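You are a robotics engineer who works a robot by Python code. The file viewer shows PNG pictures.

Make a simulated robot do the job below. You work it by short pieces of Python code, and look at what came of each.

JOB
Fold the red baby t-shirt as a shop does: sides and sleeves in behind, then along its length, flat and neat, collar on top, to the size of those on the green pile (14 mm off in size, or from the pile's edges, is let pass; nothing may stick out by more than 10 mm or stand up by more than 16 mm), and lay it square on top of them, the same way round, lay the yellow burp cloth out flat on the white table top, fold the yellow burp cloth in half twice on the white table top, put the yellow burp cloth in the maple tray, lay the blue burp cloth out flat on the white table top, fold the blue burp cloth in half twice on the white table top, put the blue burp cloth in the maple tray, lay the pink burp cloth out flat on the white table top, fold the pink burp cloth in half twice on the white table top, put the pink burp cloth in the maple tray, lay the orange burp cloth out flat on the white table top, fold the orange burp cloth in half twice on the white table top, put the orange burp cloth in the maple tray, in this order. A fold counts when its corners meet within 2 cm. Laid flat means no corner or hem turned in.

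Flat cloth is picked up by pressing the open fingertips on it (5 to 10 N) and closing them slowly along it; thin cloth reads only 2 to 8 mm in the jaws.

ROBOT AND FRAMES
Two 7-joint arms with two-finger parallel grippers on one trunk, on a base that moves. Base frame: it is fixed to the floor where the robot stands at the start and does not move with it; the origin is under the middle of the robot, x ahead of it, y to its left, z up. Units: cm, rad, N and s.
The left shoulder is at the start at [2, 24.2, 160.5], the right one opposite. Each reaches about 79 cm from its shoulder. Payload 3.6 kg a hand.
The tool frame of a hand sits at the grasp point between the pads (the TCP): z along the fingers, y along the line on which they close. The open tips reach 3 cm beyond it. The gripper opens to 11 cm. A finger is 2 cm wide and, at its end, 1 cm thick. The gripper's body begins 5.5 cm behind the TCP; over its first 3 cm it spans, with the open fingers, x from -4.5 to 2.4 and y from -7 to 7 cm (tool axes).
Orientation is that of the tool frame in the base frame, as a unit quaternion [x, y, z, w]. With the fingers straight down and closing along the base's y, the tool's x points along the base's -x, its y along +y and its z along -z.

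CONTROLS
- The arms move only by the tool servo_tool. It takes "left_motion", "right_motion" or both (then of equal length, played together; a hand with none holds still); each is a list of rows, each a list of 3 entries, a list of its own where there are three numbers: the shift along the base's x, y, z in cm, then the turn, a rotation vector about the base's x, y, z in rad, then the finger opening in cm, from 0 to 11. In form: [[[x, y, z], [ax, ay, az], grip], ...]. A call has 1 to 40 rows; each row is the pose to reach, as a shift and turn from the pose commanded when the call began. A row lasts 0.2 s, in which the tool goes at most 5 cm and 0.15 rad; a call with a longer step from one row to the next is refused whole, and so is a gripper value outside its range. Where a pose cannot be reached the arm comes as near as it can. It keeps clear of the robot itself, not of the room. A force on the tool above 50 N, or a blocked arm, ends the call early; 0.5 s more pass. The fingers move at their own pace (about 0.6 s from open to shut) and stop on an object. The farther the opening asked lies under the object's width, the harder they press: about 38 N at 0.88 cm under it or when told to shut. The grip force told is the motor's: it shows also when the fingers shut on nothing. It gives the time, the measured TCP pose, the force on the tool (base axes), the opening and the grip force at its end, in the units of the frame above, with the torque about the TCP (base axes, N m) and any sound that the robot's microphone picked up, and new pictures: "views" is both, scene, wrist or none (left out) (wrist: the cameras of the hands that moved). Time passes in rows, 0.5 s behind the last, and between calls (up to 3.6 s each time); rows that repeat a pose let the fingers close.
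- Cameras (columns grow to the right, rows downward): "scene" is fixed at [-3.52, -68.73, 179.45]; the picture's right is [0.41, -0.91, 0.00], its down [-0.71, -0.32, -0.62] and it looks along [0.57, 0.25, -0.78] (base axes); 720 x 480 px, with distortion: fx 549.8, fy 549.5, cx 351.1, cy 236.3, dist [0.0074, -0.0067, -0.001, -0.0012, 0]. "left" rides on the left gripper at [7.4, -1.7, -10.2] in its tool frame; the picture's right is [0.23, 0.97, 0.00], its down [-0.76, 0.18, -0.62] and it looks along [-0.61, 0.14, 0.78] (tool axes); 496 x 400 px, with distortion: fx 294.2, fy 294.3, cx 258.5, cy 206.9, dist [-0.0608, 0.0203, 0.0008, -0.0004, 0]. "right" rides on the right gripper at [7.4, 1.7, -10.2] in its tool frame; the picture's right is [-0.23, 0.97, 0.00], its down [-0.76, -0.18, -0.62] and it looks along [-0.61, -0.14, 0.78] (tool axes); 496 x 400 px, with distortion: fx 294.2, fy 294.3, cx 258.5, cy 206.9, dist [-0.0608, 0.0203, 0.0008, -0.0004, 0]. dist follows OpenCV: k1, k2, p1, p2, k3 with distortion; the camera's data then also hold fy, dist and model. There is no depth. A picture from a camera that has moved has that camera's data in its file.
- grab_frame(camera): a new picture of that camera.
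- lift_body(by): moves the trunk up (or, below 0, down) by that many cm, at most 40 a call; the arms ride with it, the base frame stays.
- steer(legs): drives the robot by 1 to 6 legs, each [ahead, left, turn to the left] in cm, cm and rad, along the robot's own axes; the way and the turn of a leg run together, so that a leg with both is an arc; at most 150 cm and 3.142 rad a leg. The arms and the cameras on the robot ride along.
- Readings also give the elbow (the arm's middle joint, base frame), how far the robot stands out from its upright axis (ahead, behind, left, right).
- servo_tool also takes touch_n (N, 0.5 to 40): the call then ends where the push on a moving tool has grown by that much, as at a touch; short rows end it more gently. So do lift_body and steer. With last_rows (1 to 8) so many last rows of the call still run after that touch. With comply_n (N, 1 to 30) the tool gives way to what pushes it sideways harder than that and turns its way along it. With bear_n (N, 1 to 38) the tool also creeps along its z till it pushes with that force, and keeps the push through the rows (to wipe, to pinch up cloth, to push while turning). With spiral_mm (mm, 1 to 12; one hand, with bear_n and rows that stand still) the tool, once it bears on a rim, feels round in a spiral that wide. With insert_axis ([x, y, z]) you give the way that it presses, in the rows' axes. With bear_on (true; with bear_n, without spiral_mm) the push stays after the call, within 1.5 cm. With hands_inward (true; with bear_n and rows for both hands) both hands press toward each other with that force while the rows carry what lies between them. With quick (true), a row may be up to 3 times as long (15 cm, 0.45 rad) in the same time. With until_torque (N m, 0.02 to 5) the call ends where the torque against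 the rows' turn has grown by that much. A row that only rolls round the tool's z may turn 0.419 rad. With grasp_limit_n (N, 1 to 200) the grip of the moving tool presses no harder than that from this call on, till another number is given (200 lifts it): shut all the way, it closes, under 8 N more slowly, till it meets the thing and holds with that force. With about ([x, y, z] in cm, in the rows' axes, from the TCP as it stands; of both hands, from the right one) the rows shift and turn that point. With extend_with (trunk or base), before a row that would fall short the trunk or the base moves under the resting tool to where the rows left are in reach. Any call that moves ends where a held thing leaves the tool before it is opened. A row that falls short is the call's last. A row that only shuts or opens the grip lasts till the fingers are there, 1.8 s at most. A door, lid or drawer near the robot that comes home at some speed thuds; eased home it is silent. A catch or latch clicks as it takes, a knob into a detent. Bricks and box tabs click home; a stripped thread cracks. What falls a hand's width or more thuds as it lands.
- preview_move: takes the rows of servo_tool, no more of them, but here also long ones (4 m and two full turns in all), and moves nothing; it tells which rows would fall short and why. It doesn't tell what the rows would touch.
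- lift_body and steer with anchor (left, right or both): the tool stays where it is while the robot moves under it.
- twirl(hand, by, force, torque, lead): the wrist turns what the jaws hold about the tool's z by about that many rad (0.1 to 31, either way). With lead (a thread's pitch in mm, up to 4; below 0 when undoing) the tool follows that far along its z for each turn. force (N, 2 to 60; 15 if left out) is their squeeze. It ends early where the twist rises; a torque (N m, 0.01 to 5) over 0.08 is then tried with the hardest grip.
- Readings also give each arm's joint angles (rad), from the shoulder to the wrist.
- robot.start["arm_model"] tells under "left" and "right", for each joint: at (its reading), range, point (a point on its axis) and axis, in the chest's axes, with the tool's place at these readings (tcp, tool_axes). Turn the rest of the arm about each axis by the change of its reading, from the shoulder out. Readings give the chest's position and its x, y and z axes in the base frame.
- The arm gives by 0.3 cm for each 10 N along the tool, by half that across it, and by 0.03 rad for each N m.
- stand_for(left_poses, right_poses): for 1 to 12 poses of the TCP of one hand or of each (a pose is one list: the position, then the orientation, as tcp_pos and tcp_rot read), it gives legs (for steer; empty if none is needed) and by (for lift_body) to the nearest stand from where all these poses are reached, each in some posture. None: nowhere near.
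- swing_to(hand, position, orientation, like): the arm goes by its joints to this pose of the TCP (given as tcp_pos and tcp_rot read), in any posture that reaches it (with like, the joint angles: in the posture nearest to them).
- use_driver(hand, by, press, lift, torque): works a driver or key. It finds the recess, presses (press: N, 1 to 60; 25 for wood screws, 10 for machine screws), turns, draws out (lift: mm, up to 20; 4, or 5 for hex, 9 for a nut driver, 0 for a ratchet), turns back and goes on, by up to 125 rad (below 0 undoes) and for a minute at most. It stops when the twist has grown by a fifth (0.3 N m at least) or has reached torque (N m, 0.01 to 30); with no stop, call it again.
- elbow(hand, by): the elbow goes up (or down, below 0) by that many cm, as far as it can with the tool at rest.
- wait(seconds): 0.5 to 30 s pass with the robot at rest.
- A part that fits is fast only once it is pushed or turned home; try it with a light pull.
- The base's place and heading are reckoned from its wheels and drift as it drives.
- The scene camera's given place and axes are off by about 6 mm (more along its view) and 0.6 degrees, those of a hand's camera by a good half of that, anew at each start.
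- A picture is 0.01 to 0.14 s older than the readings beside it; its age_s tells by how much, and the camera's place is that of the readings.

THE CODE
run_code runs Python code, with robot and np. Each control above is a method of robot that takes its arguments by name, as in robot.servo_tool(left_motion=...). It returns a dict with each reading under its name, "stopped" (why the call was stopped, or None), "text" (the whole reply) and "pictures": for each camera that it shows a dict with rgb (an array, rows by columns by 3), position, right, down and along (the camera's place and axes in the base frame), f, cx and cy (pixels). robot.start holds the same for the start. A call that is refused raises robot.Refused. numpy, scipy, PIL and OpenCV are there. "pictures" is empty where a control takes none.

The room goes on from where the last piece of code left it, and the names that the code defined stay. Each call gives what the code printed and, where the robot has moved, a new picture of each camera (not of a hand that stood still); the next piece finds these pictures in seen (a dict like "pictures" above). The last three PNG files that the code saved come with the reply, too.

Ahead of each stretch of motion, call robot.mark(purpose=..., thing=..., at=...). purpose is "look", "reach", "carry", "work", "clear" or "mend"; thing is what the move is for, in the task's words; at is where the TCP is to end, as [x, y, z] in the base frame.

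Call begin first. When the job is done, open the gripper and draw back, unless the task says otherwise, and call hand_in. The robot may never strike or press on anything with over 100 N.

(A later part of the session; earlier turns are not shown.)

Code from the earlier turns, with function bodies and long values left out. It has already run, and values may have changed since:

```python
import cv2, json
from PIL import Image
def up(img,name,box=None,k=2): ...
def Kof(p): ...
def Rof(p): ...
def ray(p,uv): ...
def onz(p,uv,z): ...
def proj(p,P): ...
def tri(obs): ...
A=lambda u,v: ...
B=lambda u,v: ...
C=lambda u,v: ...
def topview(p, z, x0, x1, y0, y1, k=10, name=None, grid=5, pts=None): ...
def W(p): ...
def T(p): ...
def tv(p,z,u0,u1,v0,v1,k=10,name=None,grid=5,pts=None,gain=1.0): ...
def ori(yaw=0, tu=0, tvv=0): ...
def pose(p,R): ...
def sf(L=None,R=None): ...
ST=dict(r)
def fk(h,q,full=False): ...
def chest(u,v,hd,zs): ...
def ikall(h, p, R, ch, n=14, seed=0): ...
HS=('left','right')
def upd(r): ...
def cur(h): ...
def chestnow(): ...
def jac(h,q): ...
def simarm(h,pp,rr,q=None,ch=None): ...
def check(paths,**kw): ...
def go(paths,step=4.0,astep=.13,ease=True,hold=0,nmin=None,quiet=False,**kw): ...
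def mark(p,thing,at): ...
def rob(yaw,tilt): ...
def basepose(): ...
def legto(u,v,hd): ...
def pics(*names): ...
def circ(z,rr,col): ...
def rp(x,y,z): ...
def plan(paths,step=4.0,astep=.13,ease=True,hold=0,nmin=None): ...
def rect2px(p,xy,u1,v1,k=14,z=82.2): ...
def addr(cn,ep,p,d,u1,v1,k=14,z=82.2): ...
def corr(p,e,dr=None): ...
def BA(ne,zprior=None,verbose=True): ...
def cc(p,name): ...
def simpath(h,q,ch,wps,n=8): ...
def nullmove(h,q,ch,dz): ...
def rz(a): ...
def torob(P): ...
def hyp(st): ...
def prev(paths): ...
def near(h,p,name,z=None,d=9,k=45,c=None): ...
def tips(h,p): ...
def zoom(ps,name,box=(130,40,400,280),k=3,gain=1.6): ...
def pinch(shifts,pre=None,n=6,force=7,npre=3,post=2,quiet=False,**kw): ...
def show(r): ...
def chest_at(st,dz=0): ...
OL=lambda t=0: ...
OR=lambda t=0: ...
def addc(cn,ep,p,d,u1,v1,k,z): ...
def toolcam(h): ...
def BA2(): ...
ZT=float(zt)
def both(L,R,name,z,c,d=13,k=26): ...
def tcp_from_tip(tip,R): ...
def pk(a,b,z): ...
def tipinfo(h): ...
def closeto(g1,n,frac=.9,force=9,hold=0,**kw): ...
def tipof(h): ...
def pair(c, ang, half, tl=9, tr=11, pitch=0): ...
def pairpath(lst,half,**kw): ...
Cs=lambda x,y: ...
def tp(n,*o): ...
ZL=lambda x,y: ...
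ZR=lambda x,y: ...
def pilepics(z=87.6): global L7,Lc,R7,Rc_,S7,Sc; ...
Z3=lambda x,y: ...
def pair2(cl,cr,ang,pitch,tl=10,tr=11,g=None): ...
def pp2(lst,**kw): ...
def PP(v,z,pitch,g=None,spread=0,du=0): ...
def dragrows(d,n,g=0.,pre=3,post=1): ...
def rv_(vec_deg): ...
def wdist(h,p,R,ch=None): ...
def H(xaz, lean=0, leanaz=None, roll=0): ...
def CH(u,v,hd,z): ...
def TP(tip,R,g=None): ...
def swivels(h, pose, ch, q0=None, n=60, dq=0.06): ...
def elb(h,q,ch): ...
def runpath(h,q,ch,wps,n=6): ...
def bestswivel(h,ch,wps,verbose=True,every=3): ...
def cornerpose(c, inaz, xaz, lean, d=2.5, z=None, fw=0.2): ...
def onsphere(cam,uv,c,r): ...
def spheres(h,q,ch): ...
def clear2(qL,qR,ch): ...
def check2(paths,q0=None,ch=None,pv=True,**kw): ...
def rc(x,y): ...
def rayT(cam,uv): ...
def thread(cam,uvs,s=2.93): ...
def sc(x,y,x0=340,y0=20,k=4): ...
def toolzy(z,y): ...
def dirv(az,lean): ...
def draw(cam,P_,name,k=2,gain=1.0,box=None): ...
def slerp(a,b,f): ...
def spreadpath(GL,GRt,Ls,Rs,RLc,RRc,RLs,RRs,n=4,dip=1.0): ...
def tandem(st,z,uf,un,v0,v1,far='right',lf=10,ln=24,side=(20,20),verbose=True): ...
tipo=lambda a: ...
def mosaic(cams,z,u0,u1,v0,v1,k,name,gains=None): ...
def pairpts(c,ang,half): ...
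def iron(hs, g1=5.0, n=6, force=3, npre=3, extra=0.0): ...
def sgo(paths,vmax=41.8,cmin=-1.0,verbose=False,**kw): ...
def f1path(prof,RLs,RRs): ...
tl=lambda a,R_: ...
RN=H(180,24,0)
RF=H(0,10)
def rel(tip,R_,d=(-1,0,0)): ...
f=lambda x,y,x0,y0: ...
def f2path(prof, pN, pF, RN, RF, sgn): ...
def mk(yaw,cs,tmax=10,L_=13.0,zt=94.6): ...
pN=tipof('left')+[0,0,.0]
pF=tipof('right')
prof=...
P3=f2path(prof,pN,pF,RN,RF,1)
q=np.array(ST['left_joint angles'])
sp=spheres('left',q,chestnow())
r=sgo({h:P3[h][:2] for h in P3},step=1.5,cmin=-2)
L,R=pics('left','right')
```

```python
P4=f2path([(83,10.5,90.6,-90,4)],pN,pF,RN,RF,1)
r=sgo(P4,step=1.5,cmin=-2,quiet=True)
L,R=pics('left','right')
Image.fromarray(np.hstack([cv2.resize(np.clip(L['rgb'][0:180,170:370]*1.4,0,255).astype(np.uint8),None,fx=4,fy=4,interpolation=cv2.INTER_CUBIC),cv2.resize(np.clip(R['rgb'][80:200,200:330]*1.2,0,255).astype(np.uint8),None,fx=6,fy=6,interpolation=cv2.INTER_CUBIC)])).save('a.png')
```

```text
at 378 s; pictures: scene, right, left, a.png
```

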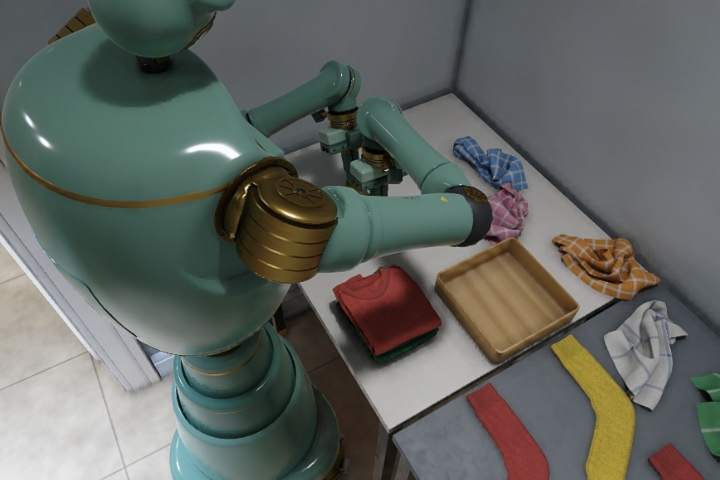

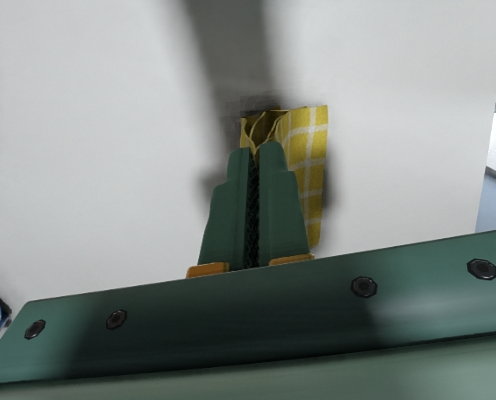

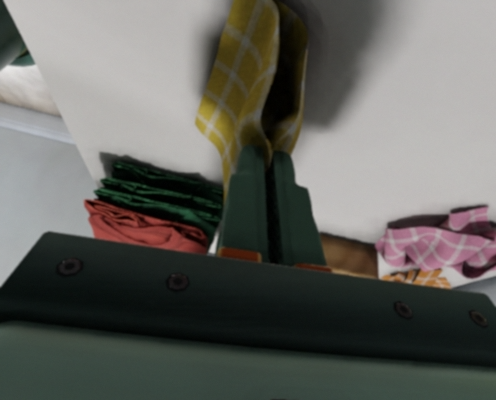

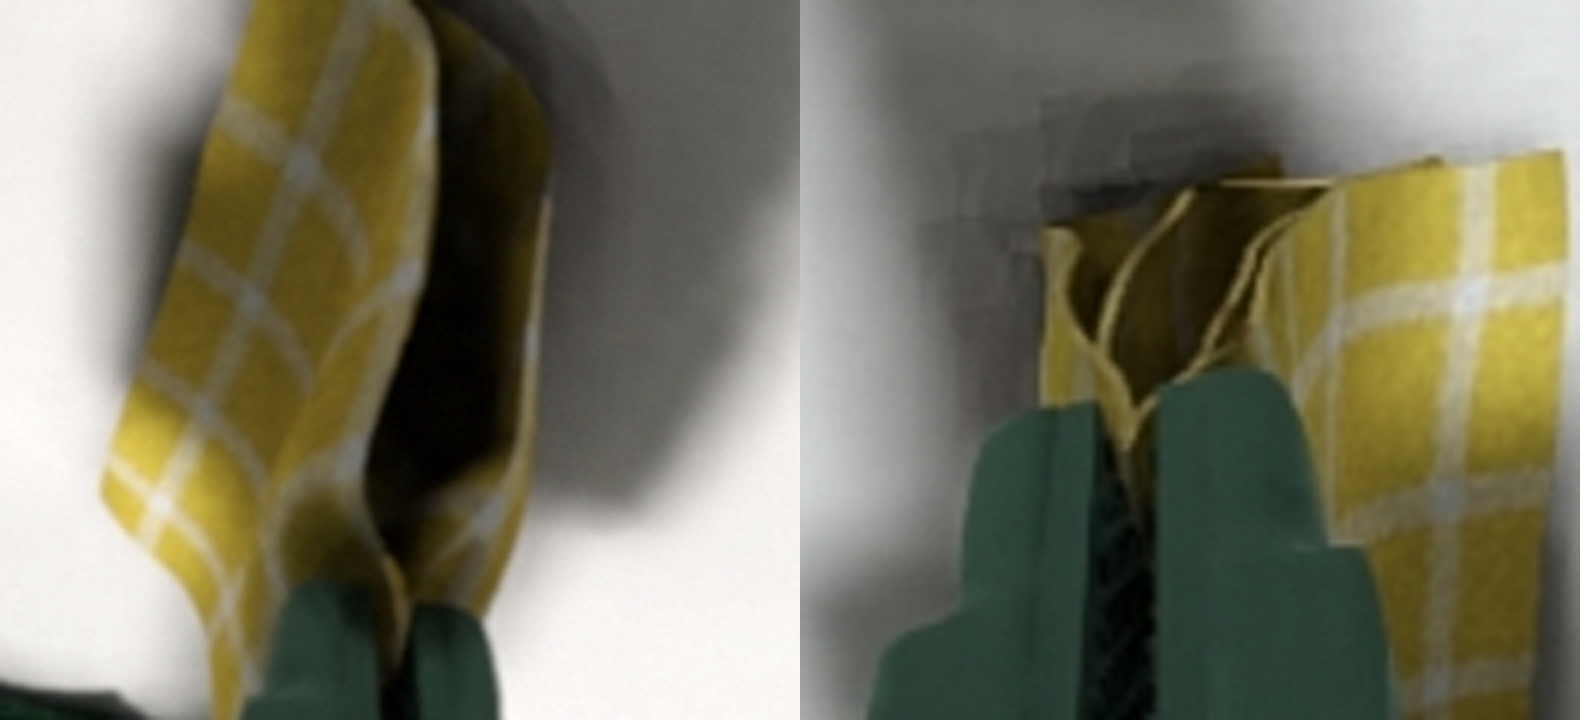

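```python
P4=f2path([(85.5,10.5,87.6,-90,6),(88,10.5,84.5,-90,8),(90,10.5,82.0,-90,10)],pN,pF,RN,RF,1)
r=sgo(P4,step=1.5,cmin=-2)
L,R=pics('left','right')
mosaic([cc(L,'left'),cc(R,'right')],ZT+.6,72,96,-1,22,28,'b.png',gains=[1.3,1.2])
```

```text
t=380.2 stopped: None
  left [90.55 16.95 84.82] z [-0.16 -0.41 -0.9 ] F [-0.14  0.02 -0.3 ] op 0.29 38.0 elb [ 65.32  28.69 107.16] q [ 0.78 -0.1  -0.43  0.79  1.27 -1.92 -0.76]
  right [90.66  5.86 84.92] z [-0.17 -0.17 -0.97] F [-0.54 -0.28  0.5 ] op 0.29 24.6 elb [ 78.67 -13.66 112.22] q [ 1.05  0.1  -1.4   0.95  1.69 -1.89  0.08]
at 380 s; pictures: scene, right, left, b.png
```

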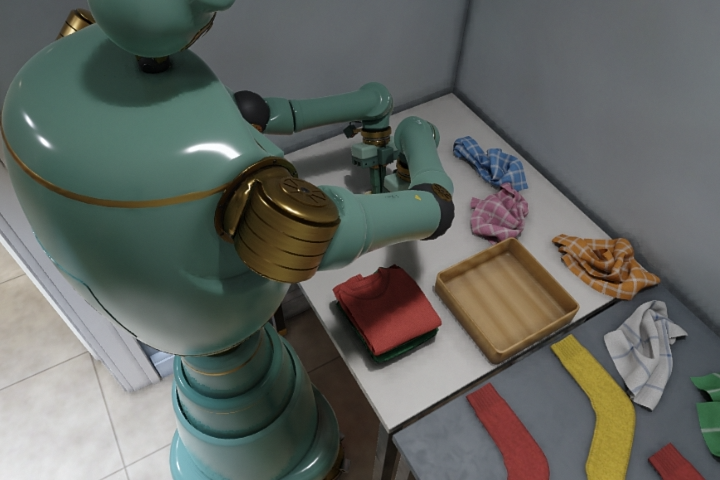

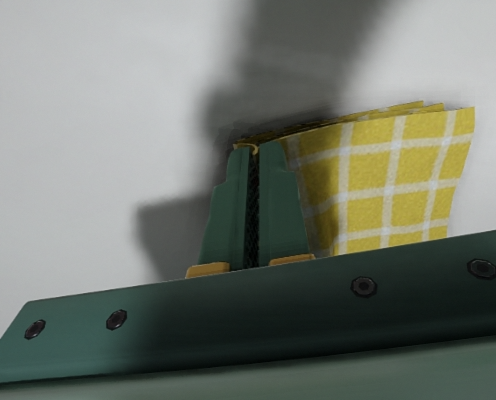

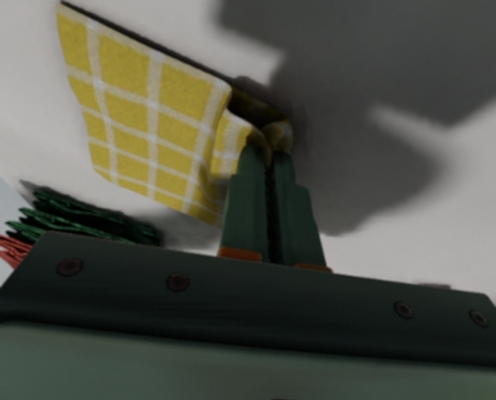

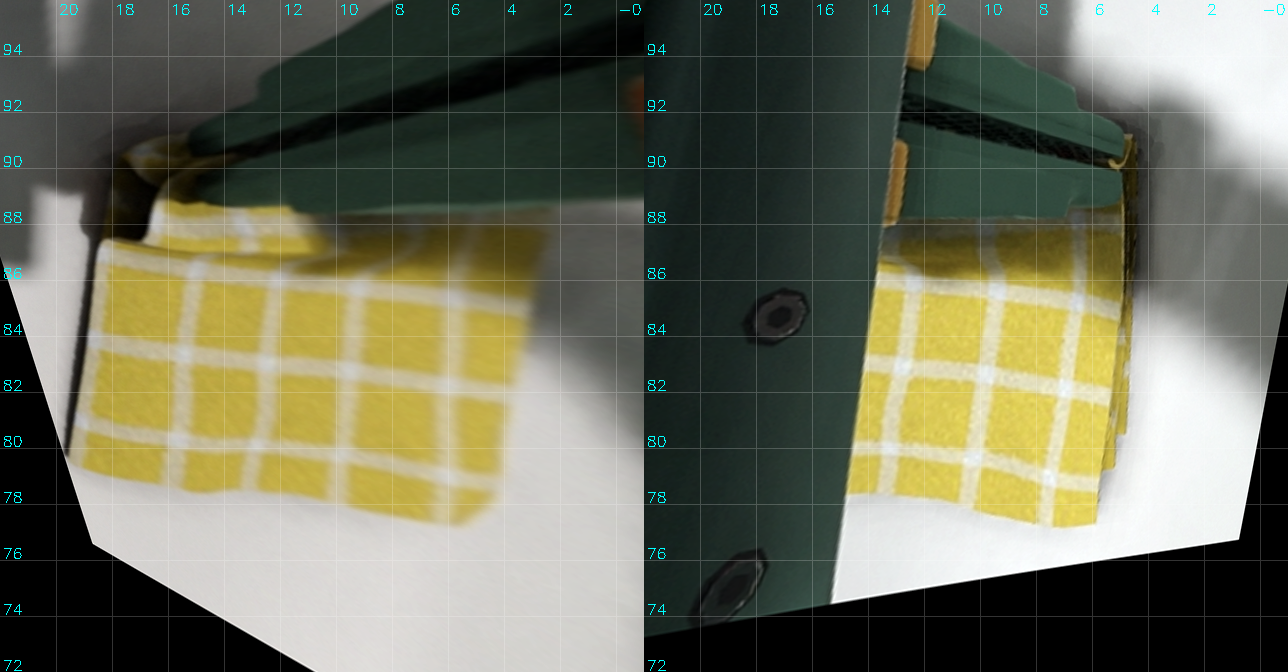

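```python
P5=f2path([(89.5,10.5,86,-90,6),(90,10.5,91,-90,-5),(92,10.5,95.3,-90,-18)],pN,pF,RN,RF,1)
mark('mend','yellow burp cloth',P5['right'][-1][0])
r=sgo(P5,step=2.5,cmin=-2)
L,R,S=pics('left','right','scene')
Image.fromarray(np.hstack([cv2.resize(np.clip(L['rgb'][0:180,170:370]*1.4,0,255).astype(np.uint8),None,fx=4,fy=4,interpolation=cv2.INTER_CUBIC),cv2.resize(np.clip(R['rgb'][80:200,200:330]*1.2,0,255).astype(np.uint8),None,fx=6,fy=6,interpolation=cv2.INTER_CUBIC)])).save('a.png')
```

```text
t=382.3 stopped: None
  left [91.15 16.7  97.84] z [ 0.28 -0.4  -0.87] F [-0.26  0.18  0.7 ] op 0.3 37.9 elb [ 59.72  31.14 102.96] q [ 0.57  0.01 -0.42  1.63  1.23 -2.04 -0.57]
  right [91.06  5.98 98.28] z [ 0.3  -0.18 -0.94] F [-0.34  0.12 -0.1 ] op 0.31 24.3 elb [ 81.89 -19.41 117.67] q [ 1.25  0.3  -1.5   1.65  1.63 -2.14  0.72]
at 384 s; pictures: scene, right, left, a.png
```

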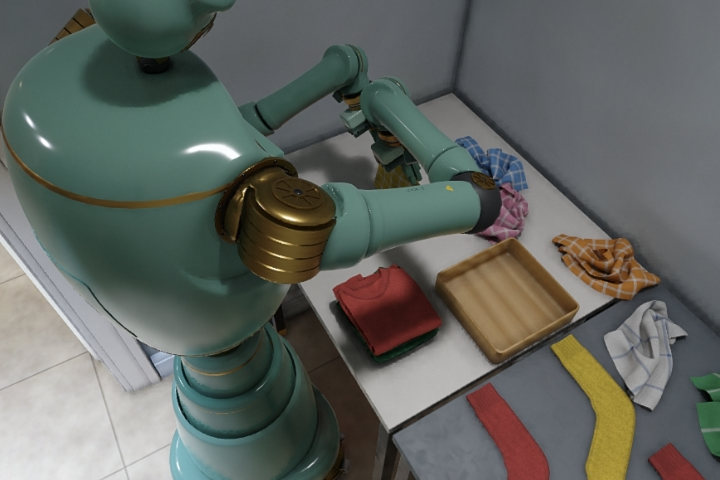

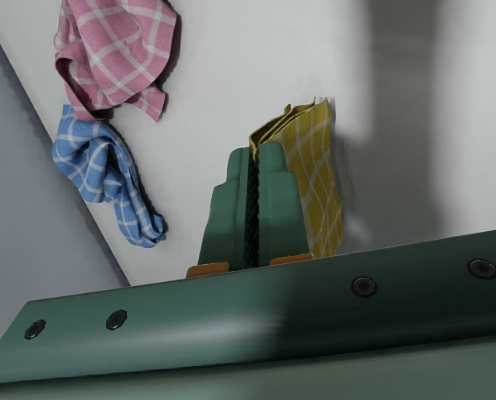

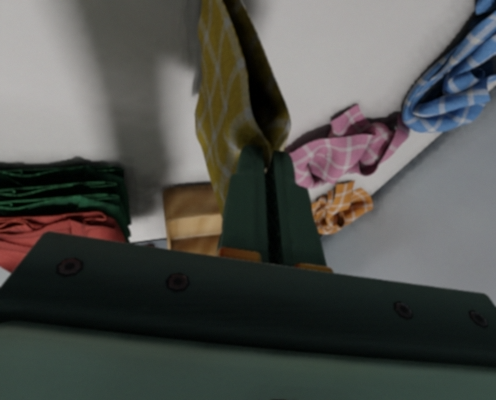

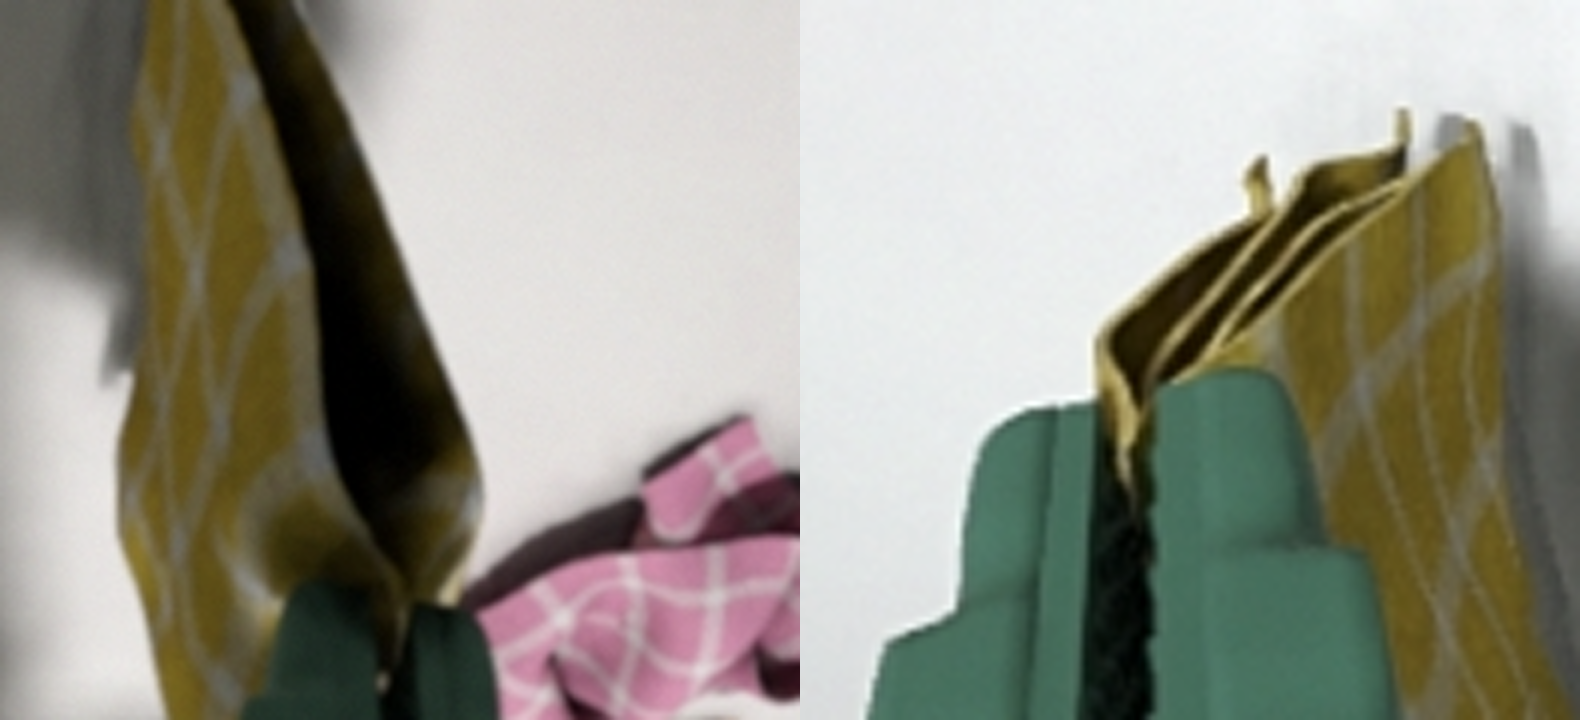

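```python
print(ST['robot x, y, heading'],chestnow()[0],ST.get('trunk travel'))
vc=8.0
prof=[(84,vc+1,95.5,-90,5),(75,vc,95,-90,30),(71.5,vc,94,-90,40),(73,vc,92,-90,42),(76,vc,90,-90,42),(79,vc,87,-90,38),(81.5,vc,84,-90,32),(83.3,vc,81.8,-90,26)]
P6=f2path(prof,pN,pF,RN,RF,1)
print(robot.preview_move(**{h+'_motion':v[:40] for h,v in plan(P6,step=3)[0].items()})['text'])
b,hd=basepose()
for zc in (129,135,141):
    ch=CH(b[0],b[1],hd,zc);print('chest',zc)
    for k in range(1,len(prof)):
        out=[]
        for h in HS:
            q0=np.array(ST[h+'_joint angles'])
            try: Q=swivels(h,P6[h][k],ch,q0=q0)
            except Exception as e: Q=[]
            ok=[(round(elb(h,q,ch)[1]),round(q[5],1)) for q in Q if q[1]>-.38 and q[5]>-2.8 and q[3]>.55 and (h=='right' or elb(h,q,ch)[1]<35.5) and elb(h,q,ch)[2]<zc]
            out.append((h[0],round(wdist(h,P6[h][k][0],P6[h][k][1],ch)),(min(ok),max(ok)) if ok else None))
        print('  ',prof[k],out)
```

```text
[37.28, -22.63, -0.433] [ 45.9    4.36 129.14] None
every row is in reach
chest 129
   (75, 8.0, 95, -90, 30) [('l', 46, None), ('r', 45, ((-22, np.float64(-2.4)), (-19, np.float64(-1.5))))]
   (71.5, 8.0, 94, -90, 40) [('l', 46, None), ('r', 45, ((-22, np.float64(-2.2)), (-16, np.float64(-1.4))))]
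   (73, 8.0, 92, -90, 42) [('l', 49, ((35, np.float64(-2.8)), (35, np.float64(-2.8)))), ('r', 48, ((-21, np.float64(-2.4)), (-16, np.float64(-1.5))))]
   (76, 8.0, 90, -90, 42) [('l', 53, ((33, np.float64(-2.8)), (35, np.float64(-2.5)))), ('r', 51, ((-19, np.float64(-2.6)), (-16, np.float64(-1.7))))]
   (79, 8.0, 87, -90, 38) [('l', 55, ((30, np.float64(-2.7)), (35, np.float64(-2.1)))), ('r', 53, ((-18, np.float64(-2.4)), (-14, np.float64(-1.6))))]
   (81.5, 8.0, 84, -90, 32) [('l', 57, ((23, np.float64(-2.7)), (35, np.float64(-1.5)))), ('r', 55, ((-17, np.float64(-2.2)), (-12, np.float64(-1.5))))]
   (83.3, 8.0, 81.8, -90, 26) [('l', 57, ((23, np.float64(-2.4)), (34, np.float64(-1.4)))), ('r', 55, ((-16, np.float64(-2.3)), (-10, np.float64(-1.3))))]
chest 135
   (75, 8.0, 95, -90, 30) [('l', 49, ((33, np.float64(-2.7)), (35, np.float64(-2.5)))), ('r', 48, ((-21, np.float64(-2.4)), (-13, np.float64(-1.2))))]
   (71.5, 8.0, 94, -90, 40) [('l', 50, ((34, np.float64(-2.7)), (35, np.float64(-2.5)))), ('r', 49, ((-20, np.float64(-2.6)), (-14, np.float64(-1.4))))]
   (73, 8.0, 92, -90, 42) [('l', 53, ((32, np.float64(-2.8)), (35, np.float64(-2.4)))), ('r', 51, ((-19, np.float64(-2.5)), (-15, np.float64(-1.5))))]
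   (76, 8.0, 90, -90, 42) [('l', 56, ((28, np.float64(-2.8)), (35, np.float64(-2.0)))), ('r', 55, ((-17, np.float64(-2.3)), (-14, np.float64(-1.7))))]
   (79, 8.0, 87, -90, 38) [('l', 59, ((24, np.float64(-2.5)), (31, np.float64(-1.7)))), ('r', 57, ((-14, np.float64(-2.4)), (-11, np.float64(-2.7))))]
   (81.5, 8.0, 84, -90, 32) [('l', 61, None), ('r', 58, ((-12, np.float64(-2.2)), (-6, np.float64(-2.4))))]
   (83.3, 8.0, 81.8, -90, 26) [('l', 61, None), ('r', 59, ((-11, np.float64(-2.1)), (-6, np.float64(-2.2))))]
chest 141
   (75, 8.0, 95, -90, 30) [('l', 52, ((27, np.float64(-2.7)), (35, np.float64(-2.1)))), ('r', 51, ((-19, np.float64(-2.4)), (-12, np.float64(-1.2))))]
   (71.5, 8.0, 94, -90, 40) [('l', 54, ((29, np.float64(-2.7)), (35, np.float64(-2.2)))), ('r', 53, ((-18, np.float64(-2.5)), (-13, np.float64(-1.4))))]
   (73, 8.0, 92, -90, 42) [('l', 57, ((25, np.float64(-2.7)), (35, np.float64(-1.5)))), ('r', 55, ((-16, np.float64(-2.4)), (-13, np.float64(-1.6))))]
   (76, 8.0, 90, -90, 42) [('l', 60, None), ('r', 59, ((-12, np.float64(-2.3)), (-6, np.float64(-2.7))))]
   (79, 8.0, 87, -90, 38) [('l', 63, None), ('r', 61, None)]
   (81.5, 8.0, 84, -90, 32) [('l', 65, None), ('r', 63, None)]
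   (83.3, 8.0, 81.8, -90, 26) [('l', 65, None), ('r', 63, None)]
at 386 s; pictures: scene
```

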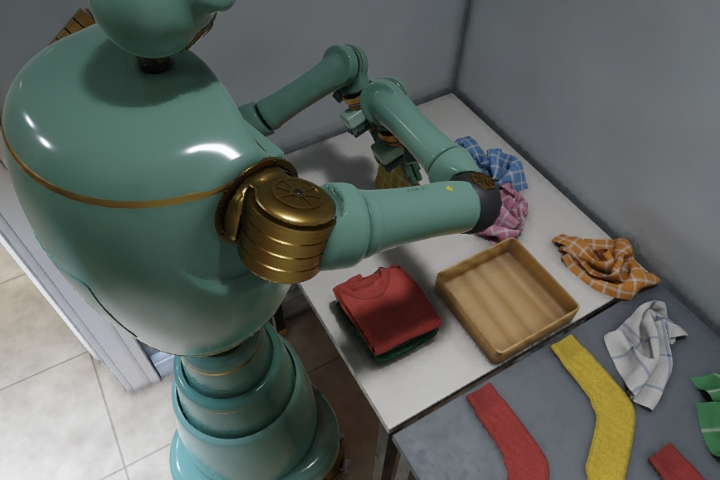

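```python
P6=f2path([(79,8.5,96,-90,28)],pN,pF,RN,RF,1)
mark('mend','yellow burp cloth',P6['right'][-1][0])
r=upd(robot.lift_body(by=10));show(r)
P6=f2path([(84,9.5,99,-90,8),(78,8.5,95.5,-90,28)],pN,pF,RN,RF,1)
check2(P6,step=3,astep=.1)
```

```text
t=387.2 stopped: the arm was blocked (left forearm on something outside, left, 1.13 m up); the commanded pose is now the measured one
  > the left forearm leant on something, up to 16 N
  > stops so far: 1
  > stopped: the arm was blocked (left forearm on something outside, left, 1.13 m up); the commanded pose is now the measured one
  left [ 91.02  16.61 106.21] z [ 0.28 -0.41 -0.87] F [ 0.92 -0.07  0.5 ] op 0.3 37.9 elb [ 61.61  37.82 114.27] q [ 0.73  0.23 -0.72  1.59  1.39 -1.77 -0.49]
  right [ 91.19   5.89 106.24] z [ 0.3  -0.18 -0.94] F [-0.84 -0.37 -0.2 ] op 0.31 24.4 elb [ 81.83 -19.37 128.62] q [ 1.35  0.29 -1.64  1.6   1.67 -1.98  0.66]
11 rows: every row is in reach
  left q_end [ 0.76  0.21 -0.95  1.28  2.06 -2.18 -0.06] elb [ 62.2  36.8 114.3] | arm max v 43.9, elbow min z 114.1, q2min 0.21 q4min 1.28 q6 -2.18..-1.80 err 0.0
  right q_end [ 1.14  0.29 -1.6   1.38  2.24 -2.    0.36] elb [ 79.5 -19.3 122.5] | arm max v 14.0, elbow min z 122.5, q2min 0.29 q4min 1.38 q6 -2.00..-1.97 err 0.0
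  clearance 3.1 (13, 19) row 0
at 388 s; pictures: scene, right, left
```

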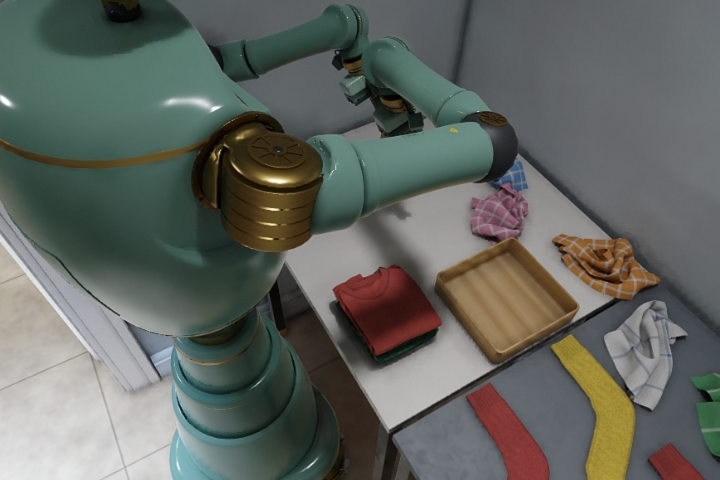

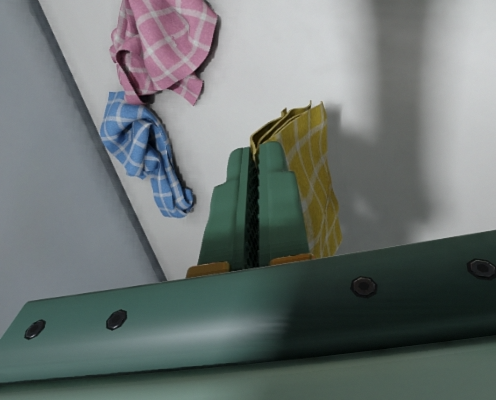

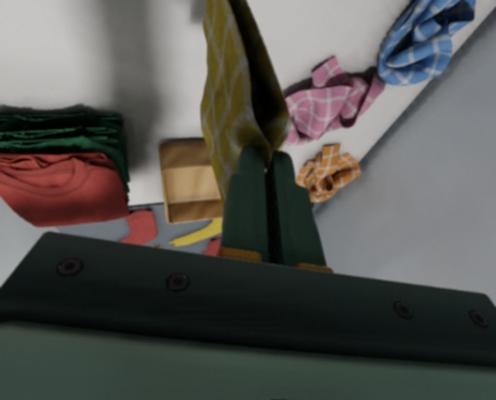

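```python
r=upd(robot.elbow(hand='left',by=-4.5));show(r)
b,hd=basepose();print(b,hd,chestnow()[0])
r=upd(robot.steer(legs=[legto(43.2,-0.3,hd)]));show(r)
print(basepose(),tipof('left'),tipof('right'))
```

```text
t=389.2 stopped: None
  > stops so far: 1
  left [ 90.99  16.58 106.23] z [ 0.28 -0.41 -0.87] F [ 0.26  0.32 -0.6 ] op 0.32 37.7 elb [ 59.82  31.02 111.3 ] q [ 0.58 -0.   -0.41  1.59  1.25 -2.04 -0.59]
  right [ 91.15   5.92 106.19] z [ 0.29 -0.18 -0.94] F [-0.78  0.05 -0.2 ] op 0.31 24.3 elb [ 81.76 -19.1  128.62] q [ 1.35  0.29 -1.64  1.6   1.66 -1.97  0.66]
[43.43  3.95] 11.640927470835358 [ 44.64   4.14 136.54]
t=390.5 stopped: None
  > stops so far: 1
  left [ 90.75  12.26 106.19] z [ 0.28 -0.41 -0.87] F [-0.  -0.5 -0.2] op 0.32 37.9 elb [ 59.55  26.73 111.19] q [ 0.58  0.   -0.41  1.59  1.24 -2.04 -0.59]
  right [ 91.     1.57 106.24] z [ 0.29 -0.18 -0.94] F [ 0.46  0.22 -0.8 ] op 0.31 24.4 elb [ 81.41 -23.23 128.36] q [ 1.35  0.29 -1.64  1.6   1.66 -1.97  0.66]
(array([43.14, -0.24]), np.float64(11.698223250348441)) [ 91.6   11.04 103.59] [ 91.88   1.04 103.42]
at 391 s; pictures: scene, right, left
```

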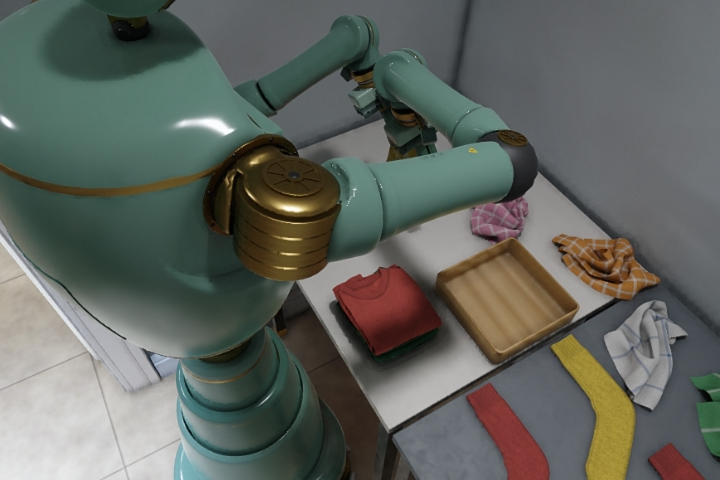

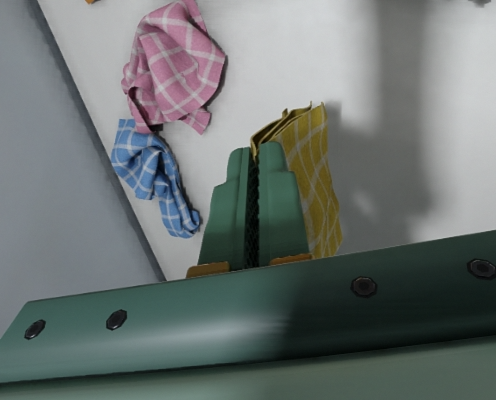

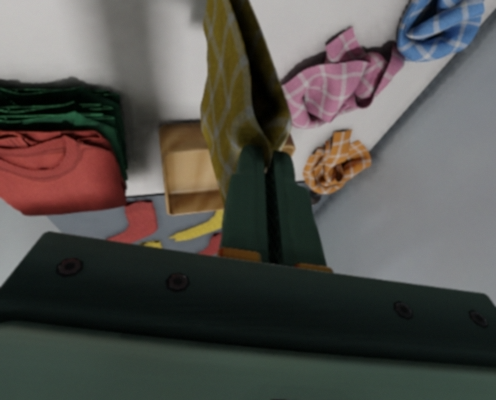

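```python
print(basepose(),chestnow()[0],tipof('left'),tipof('right'))
vc=8.0
prof=[(84,7,99,-90,8),(77,vc,96,-90,28),(72,vc,94.8,-90,40),(73,vc,92.3,-90,42),(75.5,vc,90.3,-90,42),(78.5,vc,87.3,-90,38),(81,vc,84.3,-90,33),(83,vc,82,-90,28)]
P6=f2path(prof,pN,pF,RN,RF,1)
for k in (2,3,5): check2({h:P6[h][:k] for h in P6},step=3,astep=.1)
b,hd=basepose()
for zc in (136.5,132,128,125):
    ch=CH(b[0],b[1],hd,zc);print(zc,[[round(float(wdist(h,w[0],w[1],ch)),1) for w in P6[h][2:]] for h in HS])
```

```text
(array([43.14, -0.24]), np.float64(11.698223250348441)) [ 44.24  -0.21 136.54] [ 91.6   11.04 103.59] [ 91.88   1.04 103.42]
11 rows: every row is in reach
  left q_end [ 0.61  0.16 -0.63  1.35  2.12 -2.59  0.12] elb [ 58.9  31.1 111.7] | arm max v 37.1, elbow min z 111.3, q2min -0.00 q4min 1.35 q6 -2.59..-2.07 err 0.0
  right q_end [ 1.14  0.17 -1.59  1.28  2.26 -2.01  0.39] elb [ 78.9 -20.  122.5] | arm max v 11.5, elbow min z 122.5, q2min 0.17 q4min 1.28 q6 -2.01..-1.97 err 0.0
  clearance 3.1 (19, 13) row 0
13 rows: every row is in reach
  left q_end [ 0.6   0.24 -0.77  1.32  2.33 -2.59  0.25] elb [ 58.   32.8 111.6] | arm max v 38.8, elbow min z 111.3, q2min -0.00 q4min 1.32 q6 -2.59..-2.07 err 0.0
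  right q_end [ 1.07  0.15 -1.6   1.22  2.4  -2.04  0.35] elb [ 77.7 -19.5 120.3] | arm max v 11.5, elbow min z 120.3, q2min 0.15 q4min 1.22 q6 -2.04..-1.97 err 0.0
  clearance 3.1 (19, 13) row 0
15 rows: every row is in reach
  left q_end [ 0.67  0.02 -0.58  0.86  2.03 -2.6  -0.05] elb [ 61.4  27.1 112.7] | arm max v 38.8, elbow min z 111.3, q2min -0.00 q4min 0.86 q6 -2.62..-2.07 err 0.0
  right q_end [ 1.01 -0.01 -1.57  0.78  2.37 -2.11  0.1 ] elb [ 75.6 -15.1 118.9] | arm max v 11.5, elbow min z 118.9, q2min -0.01 q4min 0.78 q6 -2.11..-1.97 err 0.0
  clearance 3.1 (19, 13) row 0
136.5 [[50.6, 53.4, 56.6, 59.4, 61.4, 62.6], [52.1, 54.6, 57.3, 59.6, 61.3, 62.3]]
132 [[47.9, 50.6, 53.8, 56.5, 58.4, 59.6], [49.6, 52.0, 54.6, 56.9, 58.5, 59.4]]
128 [[45.7, 48.3, 51.4, 54.1, 56.0, 57.1], [47.6, 49.8, 52.4, 54.6, 56.1, 57.0]]
125 [[44.3, 46.7, 49.8, 52.4, 54.2, 55.3], [46.3, 48.4, 50.9, 53.0, 54.5, 55.3]]
at 391 s; pictures: scene
```

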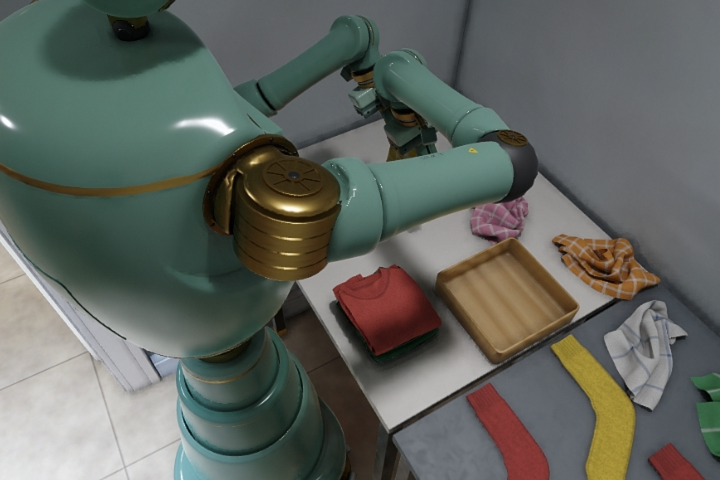

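```python
mark('mend','yellow burp cloth',P6['right'][2][0])
r=sgo({h:P6[h][:2] for h in P6},step=3,astep=.1,cmin=-2)
if T(r['left_elbow'])[1]<34 and not r['stopped']:
    r=sgo({h:P6[h][2:3] for h in P6},step=2,astep=.08,cmin=-2)
L,R=pics('left','right')
Image.fromarray(np.hstack([cv2.resize(np.clip(L['rgb'][0:180,200:400]*1.4,0,255).astype(np.uint8),None,fx=4,fy=4,interpolation=cv2.INTER_CUBIC),cv2.resize(np.clip(R['rgb'][80:200,130:290]*1.2,0,255).astype(np.uint8),None,fx=6,fy=6,interpolation=cv2.INTER_CUBIC)])).save('a.png')
```

```text
t=394.0 stopped: None
  > stops so far: 1
  left [78.22 14.53 98.58] z [-0.43 -0.41 -0.8 ] F [-0.  -0.5 -0.8] op 0.31 38.0 elb [ 59.4   33.11 112.41] q [ 0.65  0.22 -0.73  1.36  2.11 -2.44  0.06]
  right [78.28  3.65 98.71] z [-0.46 -0.17 -0.87] F [0.07 0.92 0.4 ] op 0.3 23.8 elb [ 79.36 -20.04 122.78] q [ 1.15  0.17 -1.6   1.29  2.25 -2.    0.39]
t=395.8 stopped: None
  > stops so far: 1
  left [73.78 14.24 96.79] z [-0.59 -0.41 -0.7 ] F [-0.  -0.5  0.1] op 0.31 37.9 elb [ 58.77  33.98 112.32] q [ 0.64  0.27 -0.86  1.32  2.3  -2.45  0.16]
  right [74.06  3.41 96.77] z [-0.64 -0.17 -0.75] F [0.31 1.1  0.3 ] op 0.28 23.0 elb [ 77.8  -19.41 120.4 ] q [ 1.07  0.15 -1.61  1.22  2.4  -2.04  0.35]
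at 396 s; pictures: scene, right, left, a.png
```

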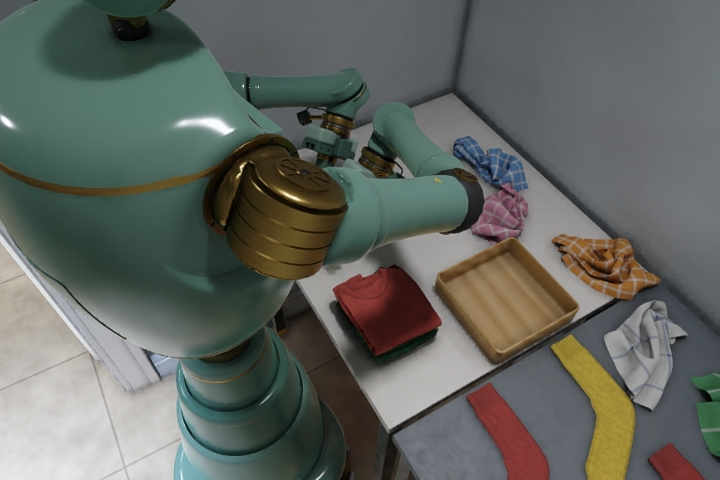

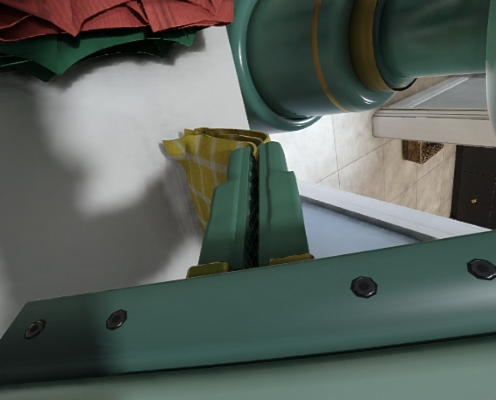

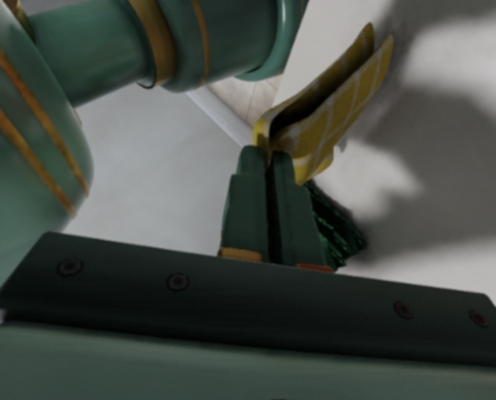

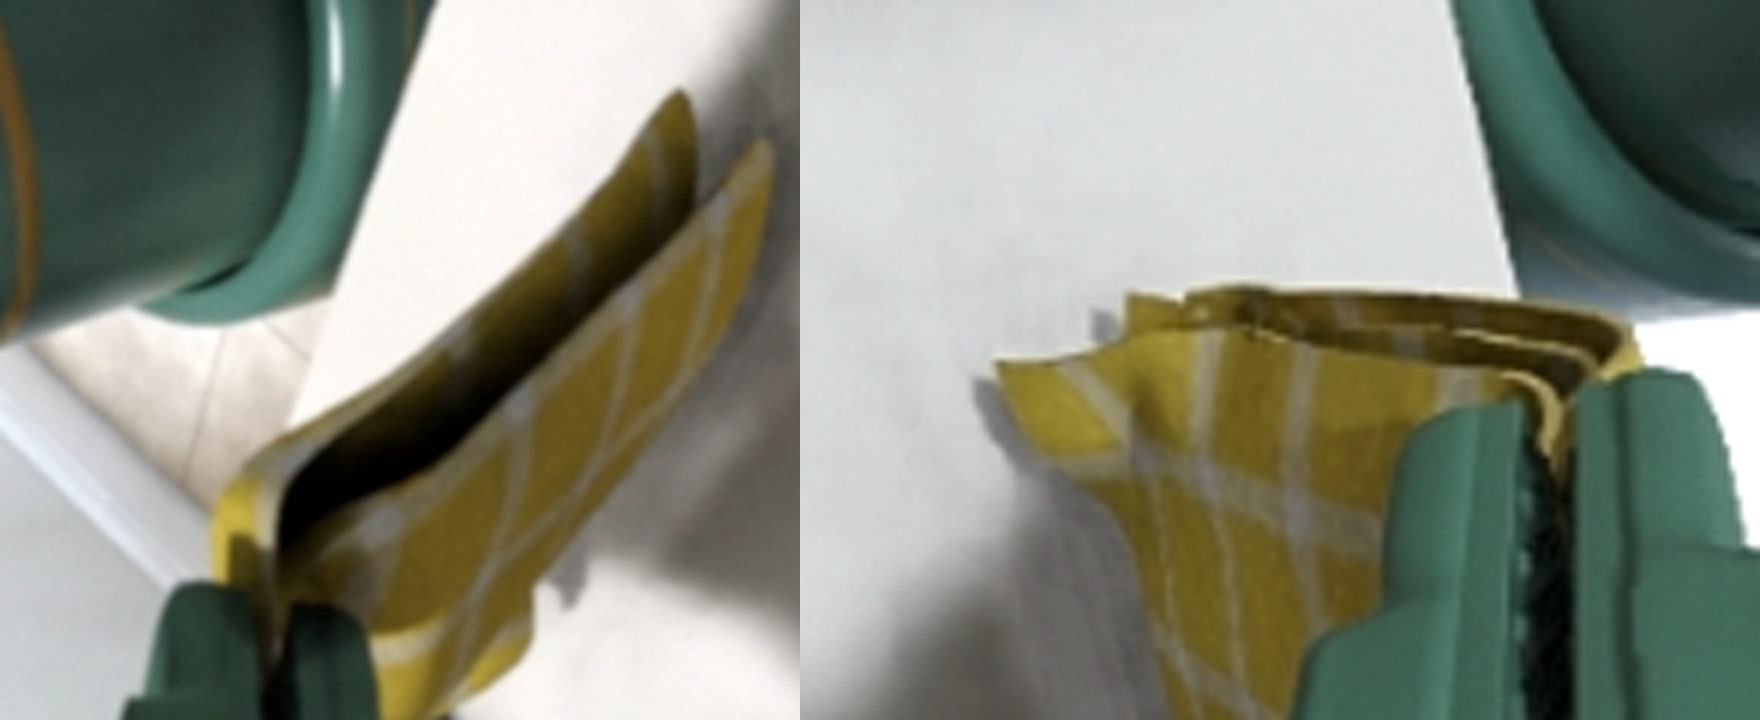

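```python
P7=f2path([(72.6,vc,93.3,-90,41),(75,vc,92.2,-90,41),(77,vc,90.6,-90,39)],pN,pF,RN,RF,1)
mark('work','yellow burp cloth',P6['right'][-1][0])
r=sgo(P7,step=1.5,astep=.08,cmin=-2)
L,R=pics('left','right')
Image.fromarray(np.hstack([cv2.resize(np.clip(L['rgb'][0:180,200:400]*1.4,0,255).astype(np.uint8),None,fx=4,fy=4,interpolation=cv2.INTER_CUBIC),cv2.resize(np.clip(R['rgb'][80:200,130:290]*1.2,0,255).astype(np.uint8),None,fx=6,fy=6,interpolation=cv2.INTER_CUBIC)])).save('a.png')
```

```text
t=397.8 stopped: None
  > stops so far: 1
  left [78.77 14.49 93.13] z [-0.58 -0.4  -0.71] F [ 0.63 -1.02  0.9 ] op 0.31 38.7 elb [ 62.22  28.65 113.73] q [ 0.72  0.07 -0.72  0.88  2.04 -2.44 -0.14]
  right [78.95  3.46 92.98] z [-0.62 -0.18 -0.76] F [0.04 0.28 0.2 ] op 0.28 23.3 elb [ 76.51 -15.26 119.66] q [ 1.03  0.01 -1.57  0.81  2.34 -2.09  0.1 ]
at 398 s; pictures: scene, right, left, a.png
```

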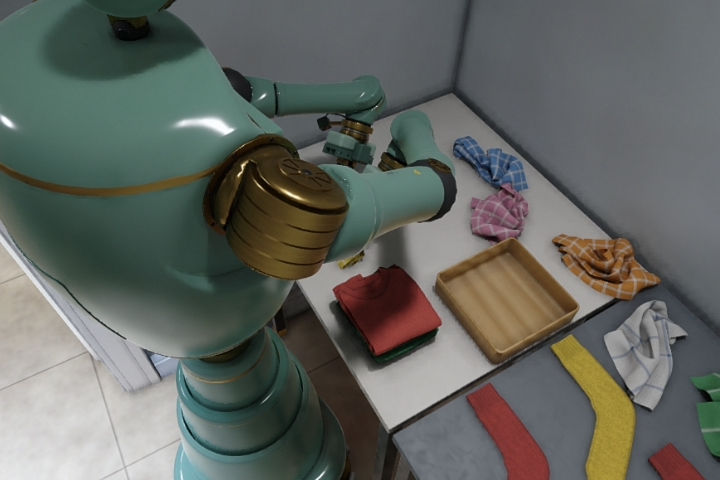

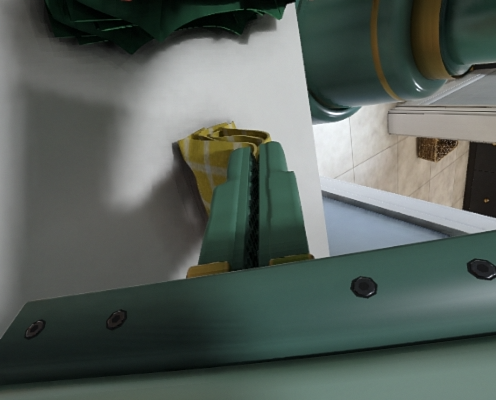

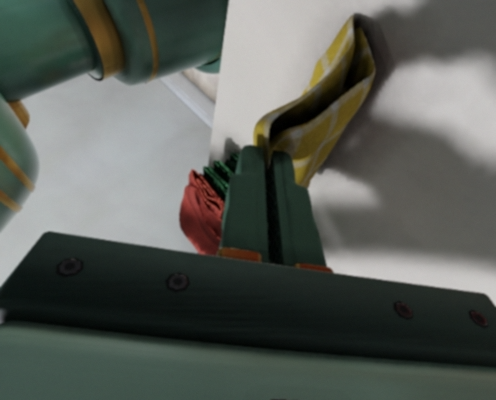

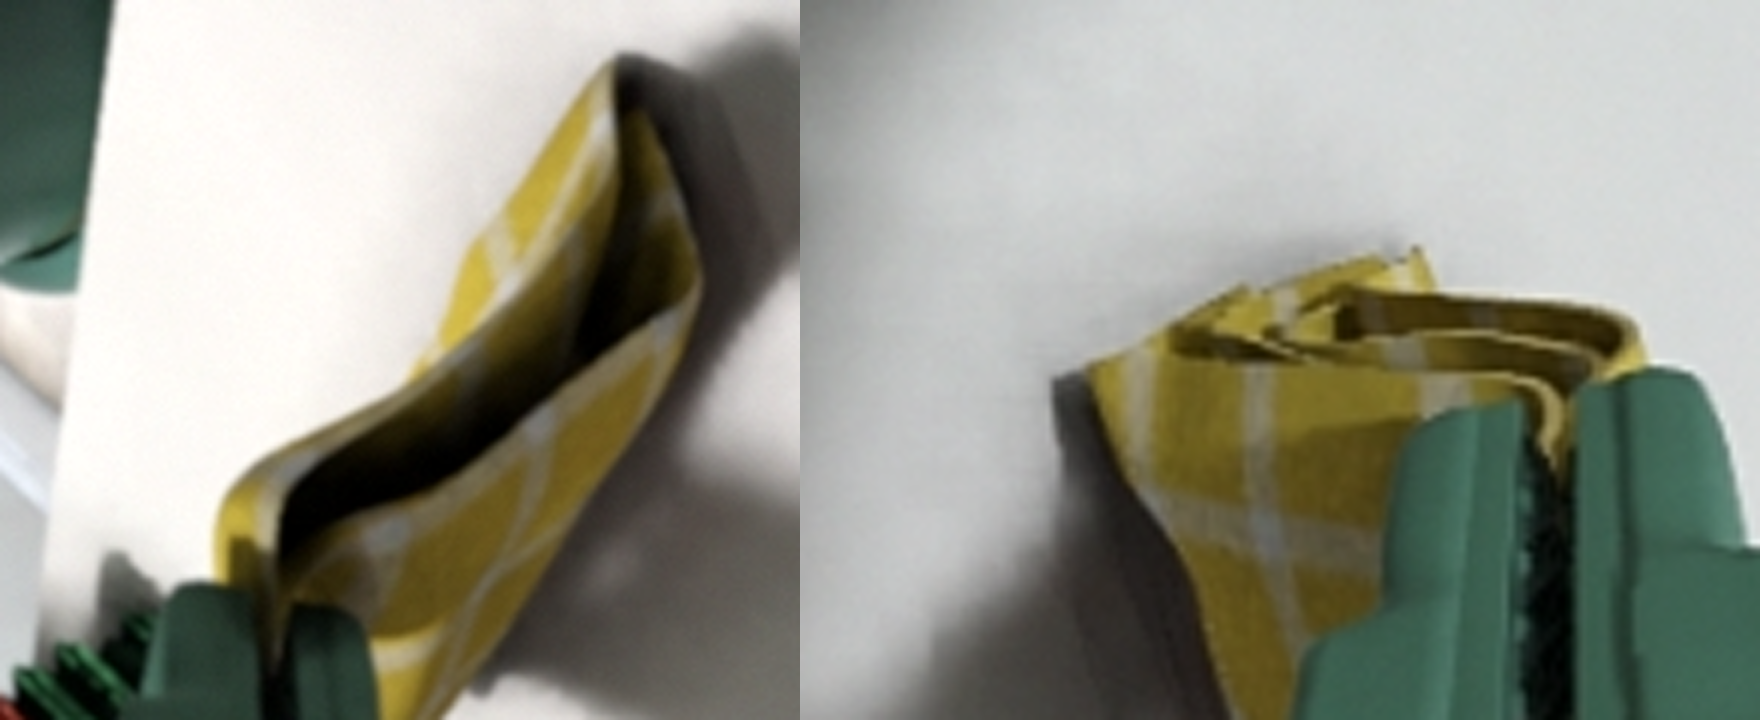

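```python
r=upd(robot.lift_body(by=-11,anchor='both'));show(r);print(chestnow()[0])
P8=f2path([(79.3,vc,87.6,-90,40),(81.2,vc,84.6,-90,40),(82.8,vc,82.3,-90,38)],pN,pF,RN,RF,1)
print([[round(float(wdist(h,w[0],w[1])),1) for w in P8[h]] for h in HS])
check2(P8,step=1.5)
```

```text
t=400.2 stopped: None
  > stops so far: 1
  left [78.75 14.5  93.15] z [-0.57 -0.41 -0.71] F [ 0.14 -0.02  0.  ] op 0.31 37.6 elb [ 64.12  36.14 104.95] q [ 0.87  0.3  -0.93  1.39  2.53 -2.5   0.33]
  right [79.    3.46 93.03] z [-0.62 -0.17 -0.77] F [-1.02  0.37  0.6 ] op 0.28 23.7 elb [ 81.98 -20.32 114.03] q [ 1.28  0.2  -1.59  1.32  2.58 -2.15  0.47]
[ 46.45   0.4  125.6 ]
[[53.7, 56.7, 58.5], [54.1, 56.7, 58.3]]
9 rows: every row is in reach
  left q_end [ 0.91 -0.02 -0.68  0.69  2.01 -2.45 -0.2 ] elb [ 67.6  27.1 105.7] | arm max v 41.7, elbow min z 104.6, q2min -0.02 q4min 0.69 q6 -2.56..-2.45 err 0.0
  right q_end [ 1.15 -0.01 -1.54  0.72  2.39 -2.18  0.09] elb [ 79.3 -14.1 110.3] | arm max v 11.5, elbow min z 110.3, q2min -0.01 q4min 0.72 q6 -2.21..-2.15 err 0.0
  clearance 3.4 (19, 13) row 4
at 400 s; pictures: scene
```

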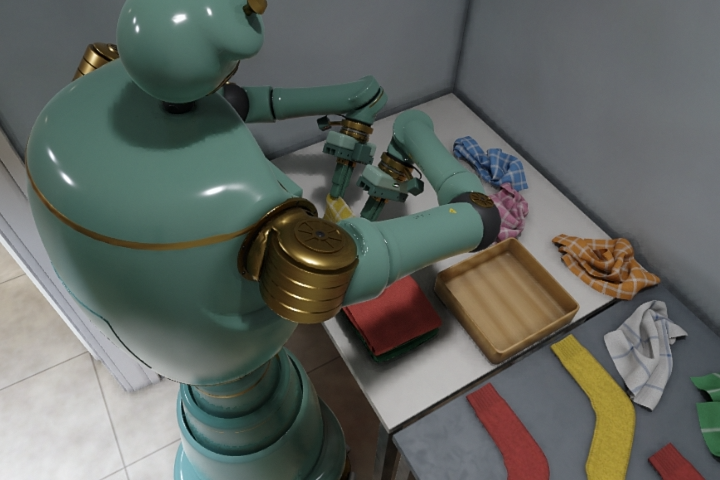

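```python
r=sgo(P8,step=1.5,cmin=-2,vmax=42.3)
L,R=pics('left','right')
mosaic([cc(L,'left'),cc(R,'right')],ZT+.6,65,89,-3,20,28,'b.png',gains=[1.3,1.2])
```

```text
t=402.7 stopped: None
  > stops so far: 1
  left [84.38 14.36 84.54] z [-0.56 -0.4  -0.72] F [-0.22 -0.54 -0.1 ] op 0.31 38.3 elb [ 68.07  27.98 106.06] q [ 0.93  0.02 -0.82  0.69  2.08 -2.37 -0.23]
  right [84.6   3.32 84.65] z [-0.6  -0.18 -0.78] F [ 0.76  0.31 -0.2 ] op 0.28 23.5 elb [ 79.35 -14.39 110.3 ] q [ 1.16  0.   -1.54  0.74  2.39 -2.18  0.1 ]
at 403 s; pictures: scene, right, left, b.png
```

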